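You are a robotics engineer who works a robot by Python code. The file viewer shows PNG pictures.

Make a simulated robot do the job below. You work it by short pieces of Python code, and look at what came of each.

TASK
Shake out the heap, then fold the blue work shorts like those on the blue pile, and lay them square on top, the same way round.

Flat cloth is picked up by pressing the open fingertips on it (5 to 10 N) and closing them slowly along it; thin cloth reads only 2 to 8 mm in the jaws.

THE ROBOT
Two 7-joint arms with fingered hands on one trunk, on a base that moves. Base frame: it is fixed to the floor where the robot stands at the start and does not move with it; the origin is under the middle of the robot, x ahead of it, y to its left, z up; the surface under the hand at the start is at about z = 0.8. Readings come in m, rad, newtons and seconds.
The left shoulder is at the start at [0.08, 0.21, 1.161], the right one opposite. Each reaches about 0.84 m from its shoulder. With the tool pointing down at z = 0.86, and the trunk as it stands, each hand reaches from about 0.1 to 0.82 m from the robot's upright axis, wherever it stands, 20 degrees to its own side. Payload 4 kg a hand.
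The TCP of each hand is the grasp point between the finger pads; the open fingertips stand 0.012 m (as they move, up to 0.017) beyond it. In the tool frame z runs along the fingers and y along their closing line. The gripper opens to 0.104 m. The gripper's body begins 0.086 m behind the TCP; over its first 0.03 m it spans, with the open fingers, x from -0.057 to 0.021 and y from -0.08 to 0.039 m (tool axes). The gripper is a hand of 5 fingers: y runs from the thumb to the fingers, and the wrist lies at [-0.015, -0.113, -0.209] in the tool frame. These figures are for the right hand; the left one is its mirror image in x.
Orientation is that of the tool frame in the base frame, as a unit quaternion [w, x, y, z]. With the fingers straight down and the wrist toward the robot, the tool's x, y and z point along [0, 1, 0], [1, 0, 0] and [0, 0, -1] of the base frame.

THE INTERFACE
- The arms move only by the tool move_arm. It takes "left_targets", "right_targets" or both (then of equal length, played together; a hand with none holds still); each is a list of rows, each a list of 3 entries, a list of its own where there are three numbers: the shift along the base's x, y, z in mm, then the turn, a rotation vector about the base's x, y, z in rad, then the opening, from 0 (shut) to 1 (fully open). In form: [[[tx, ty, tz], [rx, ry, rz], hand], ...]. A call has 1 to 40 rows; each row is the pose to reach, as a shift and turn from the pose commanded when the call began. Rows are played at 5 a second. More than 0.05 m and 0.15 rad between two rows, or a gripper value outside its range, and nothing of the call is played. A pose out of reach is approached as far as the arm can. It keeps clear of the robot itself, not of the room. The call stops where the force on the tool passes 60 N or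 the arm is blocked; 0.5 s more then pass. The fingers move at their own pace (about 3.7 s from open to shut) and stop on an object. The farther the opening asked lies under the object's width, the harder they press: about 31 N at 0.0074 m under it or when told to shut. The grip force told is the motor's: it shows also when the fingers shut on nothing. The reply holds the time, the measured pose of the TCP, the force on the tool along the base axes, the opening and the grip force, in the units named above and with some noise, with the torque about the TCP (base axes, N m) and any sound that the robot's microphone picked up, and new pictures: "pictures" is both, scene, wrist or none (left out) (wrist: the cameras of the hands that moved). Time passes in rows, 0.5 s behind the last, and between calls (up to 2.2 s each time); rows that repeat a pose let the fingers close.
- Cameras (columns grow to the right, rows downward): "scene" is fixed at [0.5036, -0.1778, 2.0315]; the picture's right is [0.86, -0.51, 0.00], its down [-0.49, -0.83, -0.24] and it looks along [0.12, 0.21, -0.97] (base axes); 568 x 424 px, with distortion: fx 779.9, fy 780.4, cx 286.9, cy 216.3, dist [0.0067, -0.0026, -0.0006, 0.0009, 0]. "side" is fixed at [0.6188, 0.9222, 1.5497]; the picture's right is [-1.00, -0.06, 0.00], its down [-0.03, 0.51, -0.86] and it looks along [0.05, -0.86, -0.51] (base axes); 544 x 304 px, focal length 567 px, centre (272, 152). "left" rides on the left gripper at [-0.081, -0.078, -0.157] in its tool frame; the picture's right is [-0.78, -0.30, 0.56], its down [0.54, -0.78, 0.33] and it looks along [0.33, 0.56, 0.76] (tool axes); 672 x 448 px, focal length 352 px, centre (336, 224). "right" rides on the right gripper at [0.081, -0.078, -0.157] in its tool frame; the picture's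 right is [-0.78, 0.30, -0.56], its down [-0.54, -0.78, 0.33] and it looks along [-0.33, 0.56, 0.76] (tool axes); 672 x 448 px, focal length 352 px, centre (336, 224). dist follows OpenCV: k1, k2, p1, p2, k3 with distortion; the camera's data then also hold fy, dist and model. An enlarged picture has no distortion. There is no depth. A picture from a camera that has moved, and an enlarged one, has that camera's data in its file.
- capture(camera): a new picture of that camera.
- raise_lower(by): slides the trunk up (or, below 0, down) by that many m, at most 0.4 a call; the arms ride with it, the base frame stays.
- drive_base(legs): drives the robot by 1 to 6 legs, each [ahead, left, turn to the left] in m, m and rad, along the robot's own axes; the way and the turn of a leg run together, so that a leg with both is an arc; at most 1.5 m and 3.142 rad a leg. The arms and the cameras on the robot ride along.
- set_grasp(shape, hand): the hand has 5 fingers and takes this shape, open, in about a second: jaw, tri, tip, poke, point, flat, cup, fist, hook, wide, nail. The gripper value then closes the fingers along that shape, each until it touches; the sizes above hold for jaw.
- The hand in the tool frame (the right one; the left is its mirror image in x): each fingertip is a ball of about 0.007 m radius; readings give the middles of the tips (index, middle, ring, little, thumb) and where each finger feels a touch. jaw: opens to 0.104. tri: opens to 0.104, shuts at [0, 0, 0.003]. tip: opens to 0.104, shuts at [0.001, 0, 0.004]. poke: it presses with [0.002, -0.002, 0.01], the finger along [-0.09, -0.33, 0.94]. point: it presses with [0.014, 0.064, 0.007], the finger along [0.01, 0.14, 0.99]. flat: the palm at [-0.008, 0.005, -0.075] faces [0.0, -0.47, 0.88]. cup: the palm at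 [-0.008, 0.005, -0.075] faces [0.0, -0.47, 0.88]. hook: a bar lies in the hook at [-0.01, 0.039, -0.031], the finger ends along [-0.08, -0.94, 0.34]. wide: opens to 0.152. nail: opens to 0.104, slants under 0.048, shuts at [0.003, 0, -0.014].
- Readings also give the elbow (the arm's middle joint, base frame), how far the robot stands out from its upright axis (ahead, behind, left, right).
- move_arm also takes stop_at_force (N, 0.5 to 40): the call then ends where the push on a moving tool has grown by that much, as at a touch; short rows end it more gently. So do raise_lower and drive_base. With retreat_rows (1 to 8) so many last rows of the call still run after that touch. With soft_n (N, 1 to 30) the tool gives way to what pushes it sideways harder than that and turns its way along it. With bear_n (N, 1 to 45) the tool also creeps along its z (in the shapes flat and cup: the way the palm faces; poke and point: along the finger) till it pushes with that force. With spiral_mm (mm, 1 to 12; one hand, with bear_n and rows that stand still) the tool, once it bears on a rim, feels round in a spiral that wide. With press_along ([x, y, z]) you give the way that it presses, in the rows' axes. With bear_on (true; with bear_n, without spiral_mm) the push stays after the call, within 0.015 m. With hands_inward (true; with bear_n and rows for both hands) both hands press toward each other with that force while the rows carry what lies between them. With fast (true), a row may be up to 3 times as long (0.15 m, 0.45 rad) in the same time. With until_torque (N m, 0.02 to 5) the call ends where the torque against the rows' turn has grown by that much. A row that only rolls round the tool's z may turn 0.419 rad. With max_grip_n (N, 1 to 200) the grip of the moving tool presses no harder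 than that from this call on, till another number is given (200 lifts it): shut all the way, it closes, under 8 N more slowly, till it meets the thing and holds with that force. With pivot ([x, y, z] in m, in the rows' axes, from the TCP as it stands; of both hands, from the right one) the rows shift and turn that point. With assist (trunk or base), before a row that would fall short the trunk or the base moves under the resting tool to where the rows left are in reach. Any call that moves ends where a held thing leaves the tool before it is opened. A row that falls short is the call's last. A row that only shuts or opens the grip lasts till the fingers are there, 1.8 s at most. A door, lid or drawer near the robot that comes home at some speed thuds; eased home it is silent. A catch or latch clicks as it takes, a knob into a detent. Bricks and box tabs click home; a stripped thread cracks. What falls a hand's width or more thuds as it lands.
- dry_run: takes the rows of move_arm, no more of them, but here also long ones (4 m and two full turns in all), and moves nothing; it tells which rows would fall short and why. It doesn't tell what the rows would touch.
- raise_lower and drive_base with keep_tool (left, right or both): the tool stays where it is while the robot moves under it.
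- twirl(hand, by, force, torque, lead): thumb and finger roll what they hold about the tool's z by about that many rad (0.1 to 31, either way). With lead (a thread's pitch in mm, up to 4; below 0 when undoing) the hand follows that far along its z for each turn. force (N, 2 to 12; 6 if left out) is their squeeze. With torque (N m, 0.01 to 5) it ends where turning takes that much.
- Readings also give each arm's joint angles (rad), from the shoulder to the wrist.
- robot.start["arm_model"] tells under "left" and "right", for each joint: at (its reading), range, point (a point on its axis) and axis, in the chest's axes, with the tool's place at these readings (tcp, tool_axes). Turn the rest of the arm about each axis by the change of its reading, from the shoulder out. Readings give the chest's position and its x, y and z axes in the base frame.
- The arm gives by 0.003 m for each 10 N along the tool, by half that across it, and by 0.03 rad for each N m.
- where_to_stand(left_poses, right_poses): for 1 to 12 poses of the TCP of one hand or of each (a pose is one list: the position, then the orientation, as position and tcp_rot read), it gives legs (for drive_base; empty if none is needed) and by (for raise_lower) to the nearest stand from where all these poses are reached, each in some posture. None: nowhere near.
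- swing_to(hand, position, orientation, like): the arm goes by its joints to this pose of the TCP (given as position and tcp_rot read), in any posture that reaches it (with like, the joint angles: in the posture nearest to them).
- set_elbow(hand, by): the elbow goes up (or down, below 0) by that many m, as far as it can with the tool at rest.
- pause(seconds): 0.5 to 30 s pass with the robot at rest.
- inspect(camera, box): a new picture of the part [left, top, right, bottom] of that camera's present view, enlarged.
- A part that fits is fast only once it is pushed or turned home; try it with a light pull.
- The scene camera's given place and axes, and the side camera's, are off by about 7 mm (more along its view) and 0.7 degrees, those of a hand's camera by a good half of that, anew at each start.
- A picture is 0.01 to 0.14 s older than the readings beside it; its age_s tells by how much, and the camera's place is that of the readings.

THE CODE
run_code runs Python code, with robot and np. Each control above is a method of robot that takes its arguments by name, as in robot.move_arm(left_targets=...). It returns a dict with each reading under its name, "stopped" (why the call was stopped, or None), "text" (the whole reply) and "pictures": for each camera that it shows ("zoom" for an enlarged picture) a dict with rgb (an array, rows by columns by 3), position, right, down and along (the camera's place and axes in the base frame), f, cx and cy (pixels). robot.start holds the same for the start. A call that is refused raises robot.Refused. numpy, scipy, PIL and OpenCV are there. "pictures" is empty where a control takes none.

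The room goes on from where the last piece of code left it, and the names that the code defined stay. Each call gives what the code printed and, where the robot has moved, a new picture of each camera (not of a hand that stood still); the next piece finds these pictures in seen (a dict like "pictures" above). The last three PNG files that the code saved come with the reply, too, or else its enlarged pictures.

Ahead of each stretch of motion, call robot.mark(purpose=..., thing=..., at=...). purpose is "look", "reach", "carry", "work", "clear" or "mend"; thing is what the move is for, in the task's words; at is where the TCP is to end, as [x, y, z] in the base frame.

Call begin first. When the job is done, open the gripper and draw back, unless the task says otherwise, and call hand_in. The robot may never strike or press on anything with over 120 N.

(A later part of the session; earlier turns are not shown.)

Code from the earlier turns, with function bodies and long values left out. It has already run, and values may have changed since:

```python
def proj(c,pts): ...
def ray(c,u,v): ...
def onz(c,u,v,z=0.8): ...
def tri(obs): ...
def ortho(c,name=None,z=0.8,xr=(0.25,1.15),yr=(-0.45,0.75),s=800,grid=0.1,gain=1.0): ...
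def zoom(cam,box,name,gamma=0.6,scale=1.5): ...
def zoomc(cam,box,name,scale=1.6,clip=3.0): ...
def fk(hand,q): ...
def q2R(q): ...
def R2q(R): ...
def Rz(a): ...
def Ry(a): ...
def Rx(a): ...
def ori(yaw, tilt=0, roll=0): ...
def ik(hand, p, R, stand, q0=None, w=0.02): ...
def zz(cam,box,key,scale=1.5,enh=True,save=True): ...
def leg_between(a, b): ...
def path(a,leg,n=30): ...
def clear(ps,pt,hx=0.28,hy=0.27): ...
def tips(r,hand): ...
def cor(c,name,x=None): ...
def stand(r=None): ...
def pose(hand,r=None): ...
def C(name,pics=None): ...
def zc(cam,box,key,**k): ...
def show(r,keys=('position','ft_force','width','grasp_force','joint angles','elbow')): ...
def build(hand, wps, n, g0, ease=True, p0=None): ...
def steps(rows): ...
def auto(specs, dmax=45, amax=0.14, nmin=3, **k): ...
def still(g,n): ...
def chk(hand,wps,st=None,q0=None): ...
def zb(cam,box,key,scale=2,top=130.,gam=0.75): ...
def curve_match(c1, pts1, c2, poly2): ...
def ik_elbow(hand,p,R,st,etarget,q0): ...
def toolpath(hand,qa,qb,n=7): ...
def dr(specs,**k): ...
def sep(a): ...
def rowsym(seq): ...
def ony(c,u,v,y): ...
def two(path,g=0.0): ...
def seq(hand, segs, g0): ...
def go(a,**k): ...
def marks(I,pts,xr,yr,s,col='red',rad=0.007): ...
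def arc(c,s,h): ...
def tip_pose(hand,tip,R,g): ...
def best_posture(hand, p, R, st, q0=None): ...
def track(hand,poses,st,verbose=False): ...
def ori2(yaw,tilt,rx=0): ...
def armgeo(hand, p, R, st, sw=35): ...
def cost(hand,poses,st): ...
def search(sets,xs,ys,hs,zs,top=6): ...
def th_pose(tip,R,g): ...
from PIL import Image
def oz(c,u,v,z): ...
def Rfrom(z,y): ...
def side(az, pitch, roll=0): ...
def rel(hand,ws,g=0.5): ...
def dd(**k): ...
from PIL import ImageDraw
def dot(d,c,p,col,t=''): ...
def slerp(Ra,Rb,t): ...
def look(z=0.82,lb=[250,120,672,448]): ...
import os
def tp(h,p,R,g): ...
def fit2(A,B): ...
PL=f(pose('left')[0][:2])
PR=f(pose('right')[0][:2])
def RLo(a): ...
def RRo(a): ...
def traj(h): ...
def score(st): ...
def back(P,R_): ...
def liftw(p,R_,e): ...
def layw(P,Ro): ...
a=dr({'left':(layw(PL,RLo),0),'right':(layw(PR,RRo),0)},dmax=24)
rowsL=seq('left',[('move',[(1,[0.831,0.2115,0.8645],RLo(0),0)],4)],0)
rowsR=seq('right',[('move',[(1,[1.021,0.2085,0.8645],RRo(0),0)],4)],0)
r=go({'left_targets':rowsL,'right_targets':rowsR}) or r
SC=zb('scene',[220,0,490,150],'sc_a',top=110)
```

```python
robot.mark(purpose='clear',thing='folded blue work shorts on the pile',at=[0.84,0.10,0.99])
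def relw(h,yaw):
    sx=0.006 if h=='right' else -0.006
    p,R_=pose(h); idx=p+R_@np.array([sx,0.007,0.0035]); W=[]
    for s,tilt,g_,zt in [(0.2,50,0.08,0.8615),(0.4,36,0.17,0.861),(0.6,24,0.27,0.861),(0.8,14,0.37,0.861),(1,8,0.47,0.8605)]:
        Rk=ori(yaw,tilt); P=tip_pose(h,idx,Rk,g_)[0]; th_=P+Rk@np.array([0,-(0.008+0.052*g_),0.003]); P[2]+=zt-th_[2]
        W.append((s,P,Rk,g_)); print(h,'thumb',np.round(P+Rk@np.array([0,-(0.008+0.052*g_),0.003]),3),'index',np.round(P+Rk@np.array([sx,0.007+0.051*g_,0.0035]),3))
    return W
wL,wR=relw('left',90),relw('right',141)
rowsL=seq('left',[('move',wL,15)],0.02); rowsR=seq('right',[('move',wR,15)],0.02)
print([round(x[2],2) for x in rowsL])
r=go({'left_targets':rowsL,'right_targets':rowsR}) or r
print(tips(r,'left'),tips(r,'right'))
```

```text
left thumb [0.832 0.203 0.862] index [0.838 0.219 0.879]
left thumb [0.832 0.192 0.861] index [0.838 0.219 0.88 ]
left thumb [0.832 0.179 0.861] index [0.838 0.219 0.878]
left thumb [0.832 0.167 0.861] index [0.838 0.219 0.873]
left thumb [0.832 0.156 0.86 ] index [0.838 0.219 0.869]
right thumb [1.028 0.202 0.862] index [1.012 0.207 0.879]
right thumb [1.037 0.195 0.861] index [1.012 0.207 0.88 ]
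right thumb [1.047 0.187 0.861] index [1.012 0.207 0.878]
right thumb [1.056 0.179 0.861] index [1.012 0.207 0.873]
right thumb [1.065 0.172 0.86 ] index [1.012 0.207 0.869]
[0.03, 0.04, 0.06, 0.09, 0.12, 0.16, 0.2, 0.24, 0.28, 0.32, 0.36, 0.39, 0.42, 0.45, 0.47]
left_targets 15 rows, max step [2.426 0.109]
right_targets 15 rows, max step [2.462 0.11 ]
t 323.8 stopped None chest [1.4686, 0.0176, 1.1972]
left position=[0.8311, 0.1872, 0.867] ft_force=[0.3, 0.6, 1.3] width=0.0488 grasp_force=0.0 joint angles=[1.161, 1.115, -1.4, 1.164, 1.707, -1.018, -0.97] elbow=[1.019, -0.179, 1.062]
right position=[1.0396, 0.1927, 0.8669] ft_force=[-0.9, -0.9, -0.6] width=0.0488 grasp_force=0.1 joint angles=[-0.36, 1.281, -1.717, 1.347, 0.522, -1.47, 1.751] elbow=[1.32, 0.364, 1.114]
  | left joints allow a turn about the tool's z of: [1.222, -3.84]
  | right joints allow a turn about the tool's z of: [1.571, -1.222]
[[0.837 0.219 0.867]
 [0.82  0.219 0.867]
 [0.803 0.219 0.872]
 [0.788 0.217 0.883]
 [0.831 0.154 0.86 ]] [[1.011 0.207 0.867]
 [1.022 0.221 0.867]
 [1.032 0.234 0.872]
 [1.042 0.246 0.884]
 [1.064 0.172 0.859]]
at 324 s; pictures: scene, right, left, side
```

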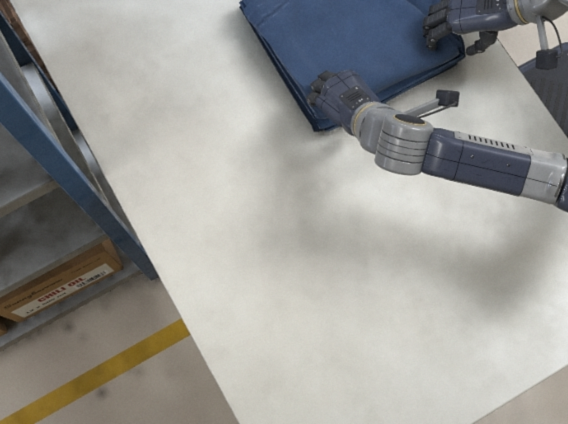

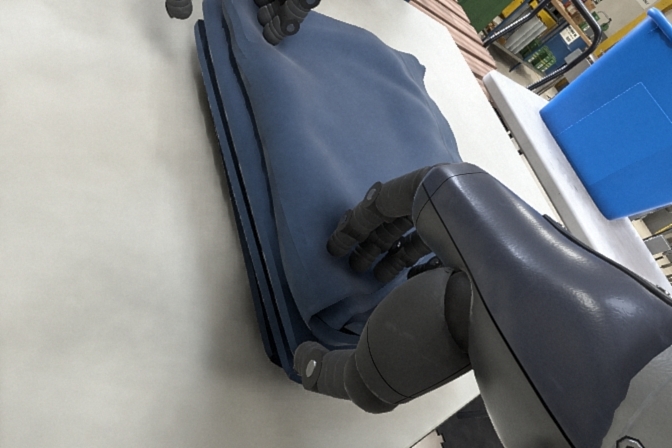

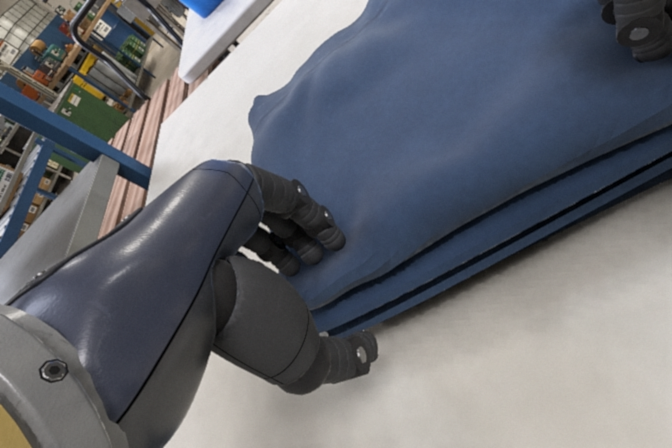

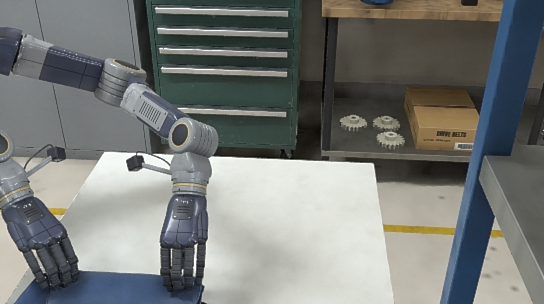

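```python
pl,Rl=pose('left'); pr,Rr=pose('right')
wL=[(0.3,pl+[0,-0.004,0.055],Rl,0.6),(1,[0.83,0.06,1.07],ori(92,3),1)]
wR=[(0.3,pr+[0.004,-0.002,0.055],Rr,0.6),(1,[1.17,0.29,1.06],ori(141,3),1)]
a=dr({'left':(wL,0.47),'right':(wR,0.47)},dmax=34)
r=go(a) or r
```

```text
12 ['every row is in reach']
left_targets 12 rows, max step [28.622  0.015]
right_targets 12 rows, max step [32.749  0.015]
t 326.7 stopped None chest [1.4696, 0.0177, 1.195]
left position=[0.8304, 0.0599, 1.0694] ft_force=[-0.1, 1.8, 0.7] width=0.0966 grasp_force=0.1 joint angles=[1.431, 1.515, -1.208, 1.325, 1.941, -1.424, -0.813] elbow=[1.031, -0.258, 1.171]
right position=[1.171, 0.2897, 1.0601] ft_force=[-0.9, -1.6, -1.4] width=0.1032 grasp_force=0.1 joint angles=[0.188, 1.658, -1.351, 1.974, 1.025, -1.763, 1.545] elbow=[1.425, 0.482, 1.217]
  | left joints allow a turn about the tool's z of: [1.047, -1.222]
  | right joints allow a turn about the tool's z of: [1.222, -3.491]
at 327 s; pictures: scene, right, left, side
```

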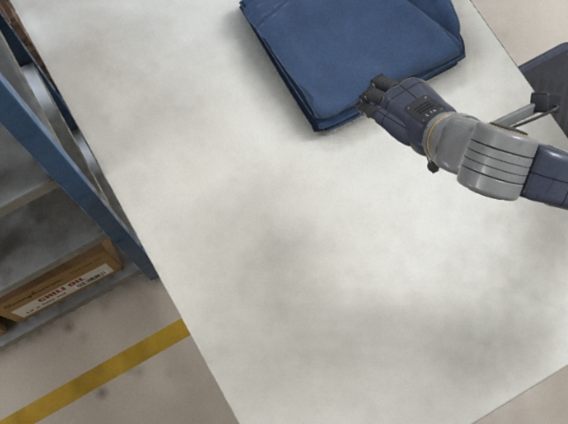

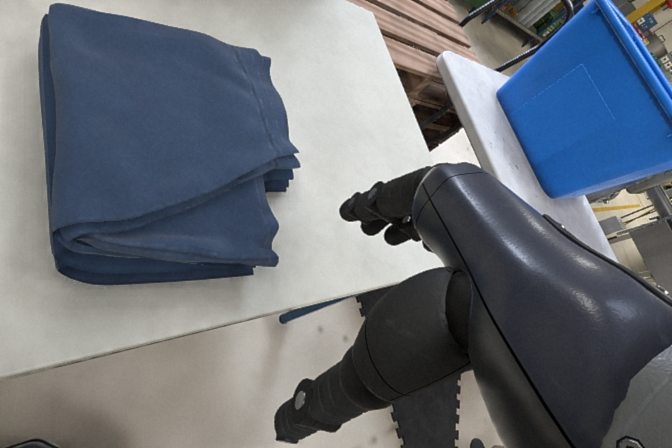

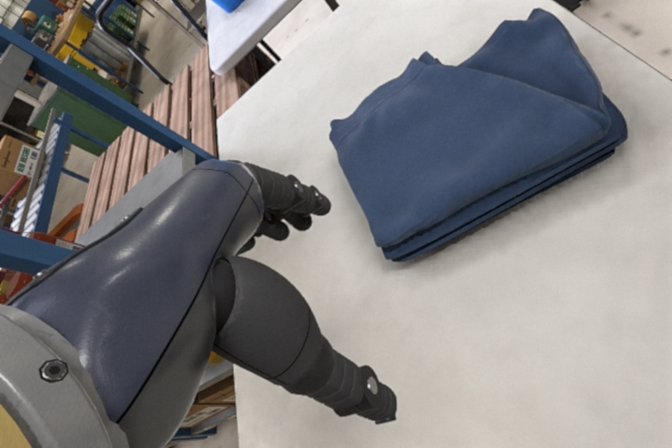

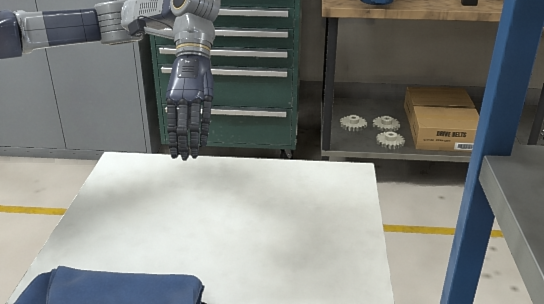

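```python
RA=zb('right',[20,0,330,300],'r_a',top=120); LA=zb('left',[310,0,650,280],'l_a',top=120); SC=zb('scene',[220,0,490,150],'sc_a',top=110)
xr=(0.74,1.13); yr=(0.13,0.50); s=1750
pile=[(0.786,0.192),(0.80,0.18),(1.045,0.176),(1.057,0.183),(1.073,0.30),(1.073,0.373),(0.99,0.373),(0.978,0.448),(0.787,0.448)]
ims=[]
for c_ in [RA,LA,SC]:
    ortho(c_,'t.png',z=0.862,xr=xr,yr=yr,s=s,grid=0.05,gain=1.0); im=Image.open('t.png').convert('RGB'); d=ImageDraw.Draw(im)
    d.line([((yr[1]-y)*s,(xr[1]-x)*s) for x,y in pile+pile[:1]],fill='yellow',width=1); ims.append(np.array(im))
os.remove('t.png')
Image.fromarray(np.hstack(ims)).save('o.png'); Image.fromarray(RA['rgb']).save('r_a.png'); Image.fromarray(LA['rgb']).save('l_a.png')
```

```text
at 330 s; pictures: o.png, r_a.png, l_a.png
```

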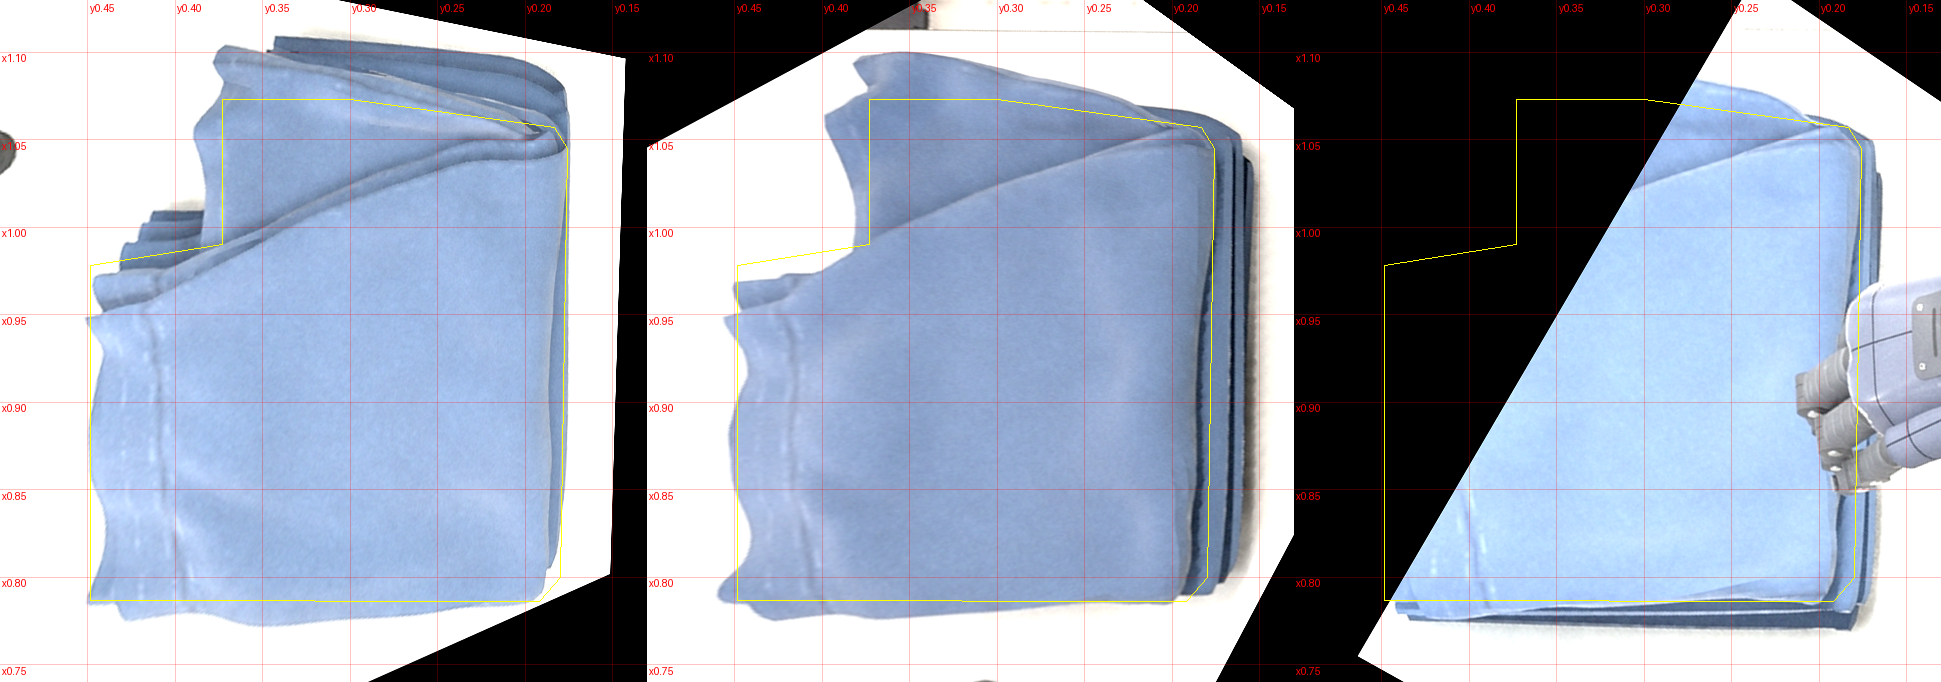

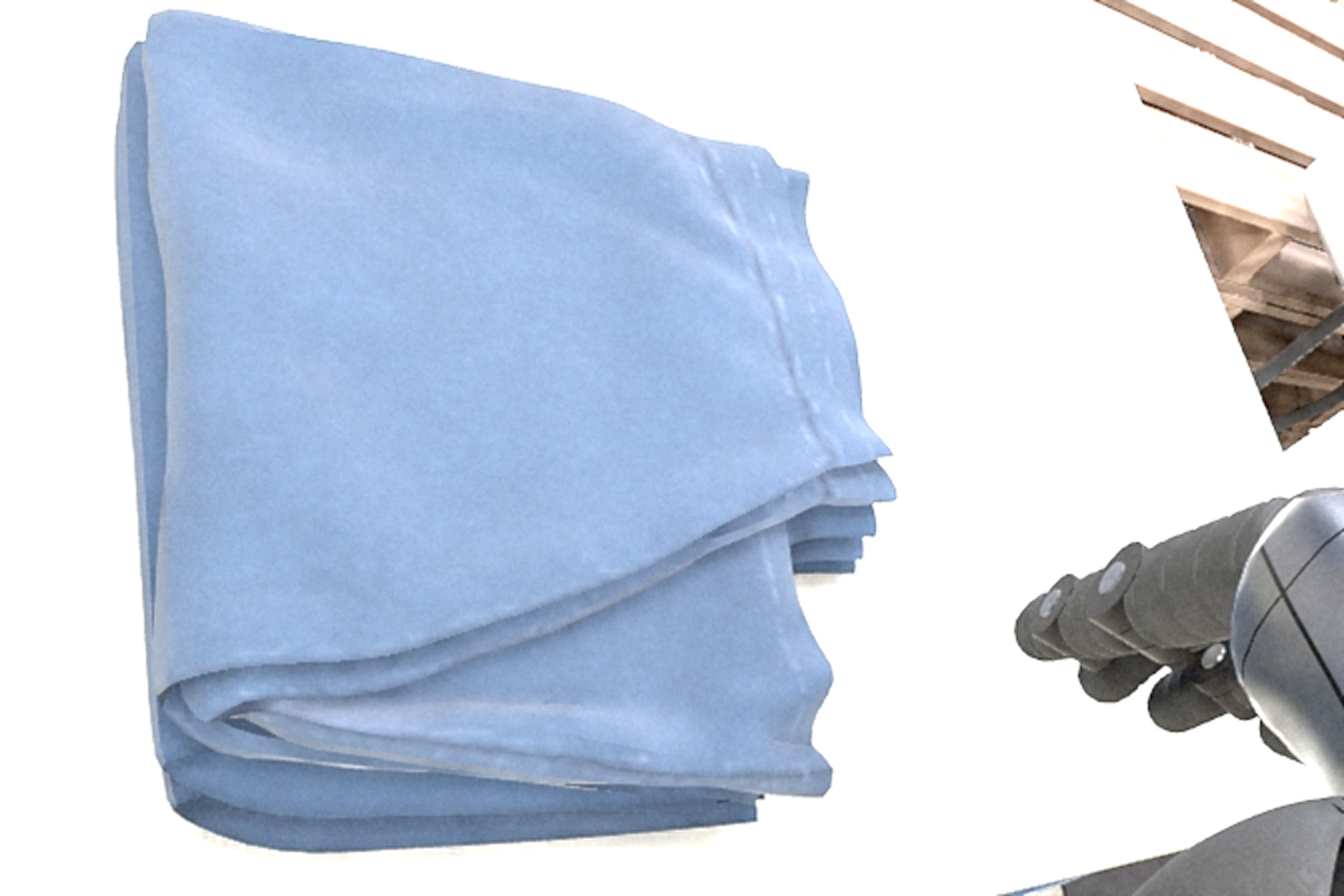

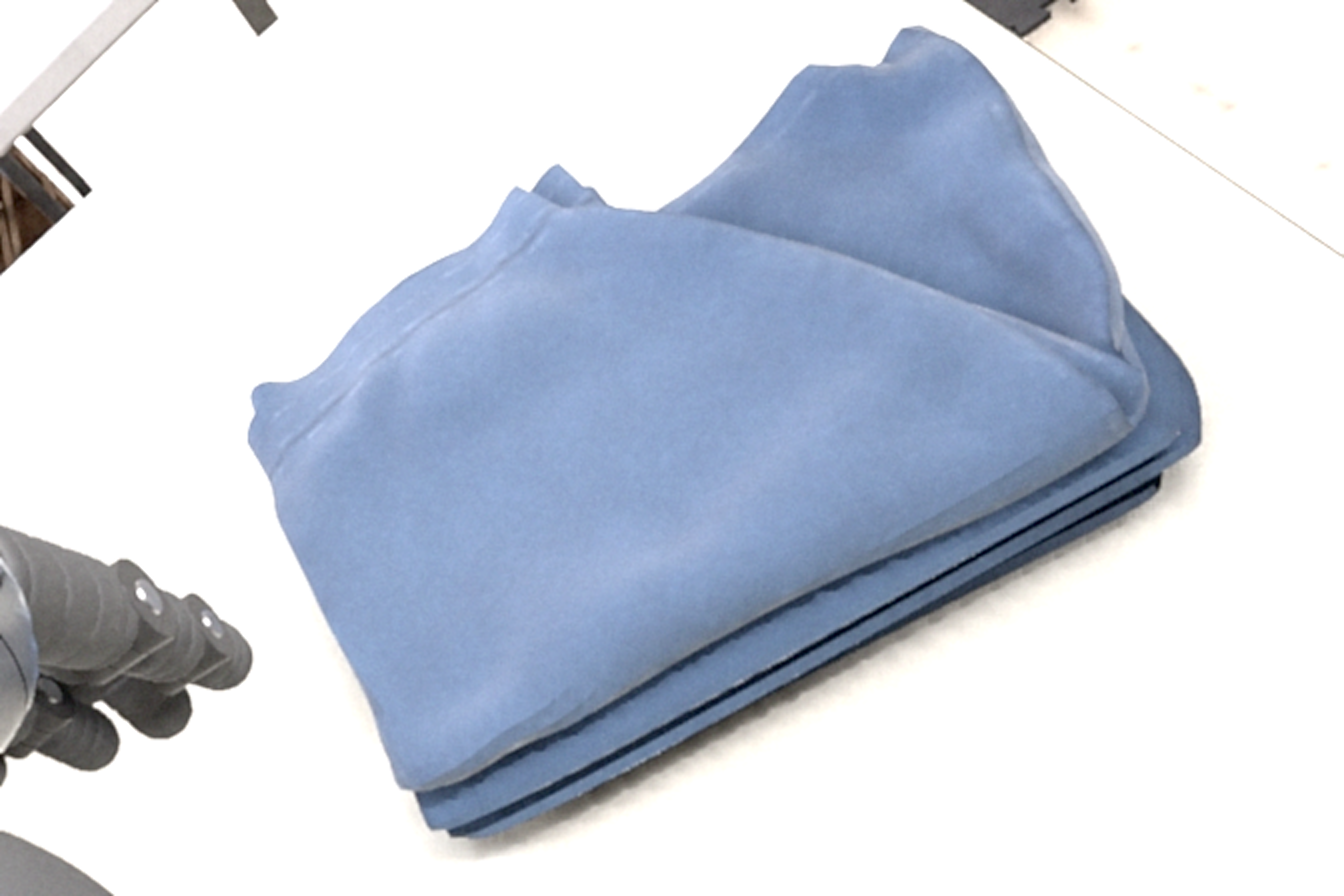

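Request:
hand_in()

```text
Handed in.
```

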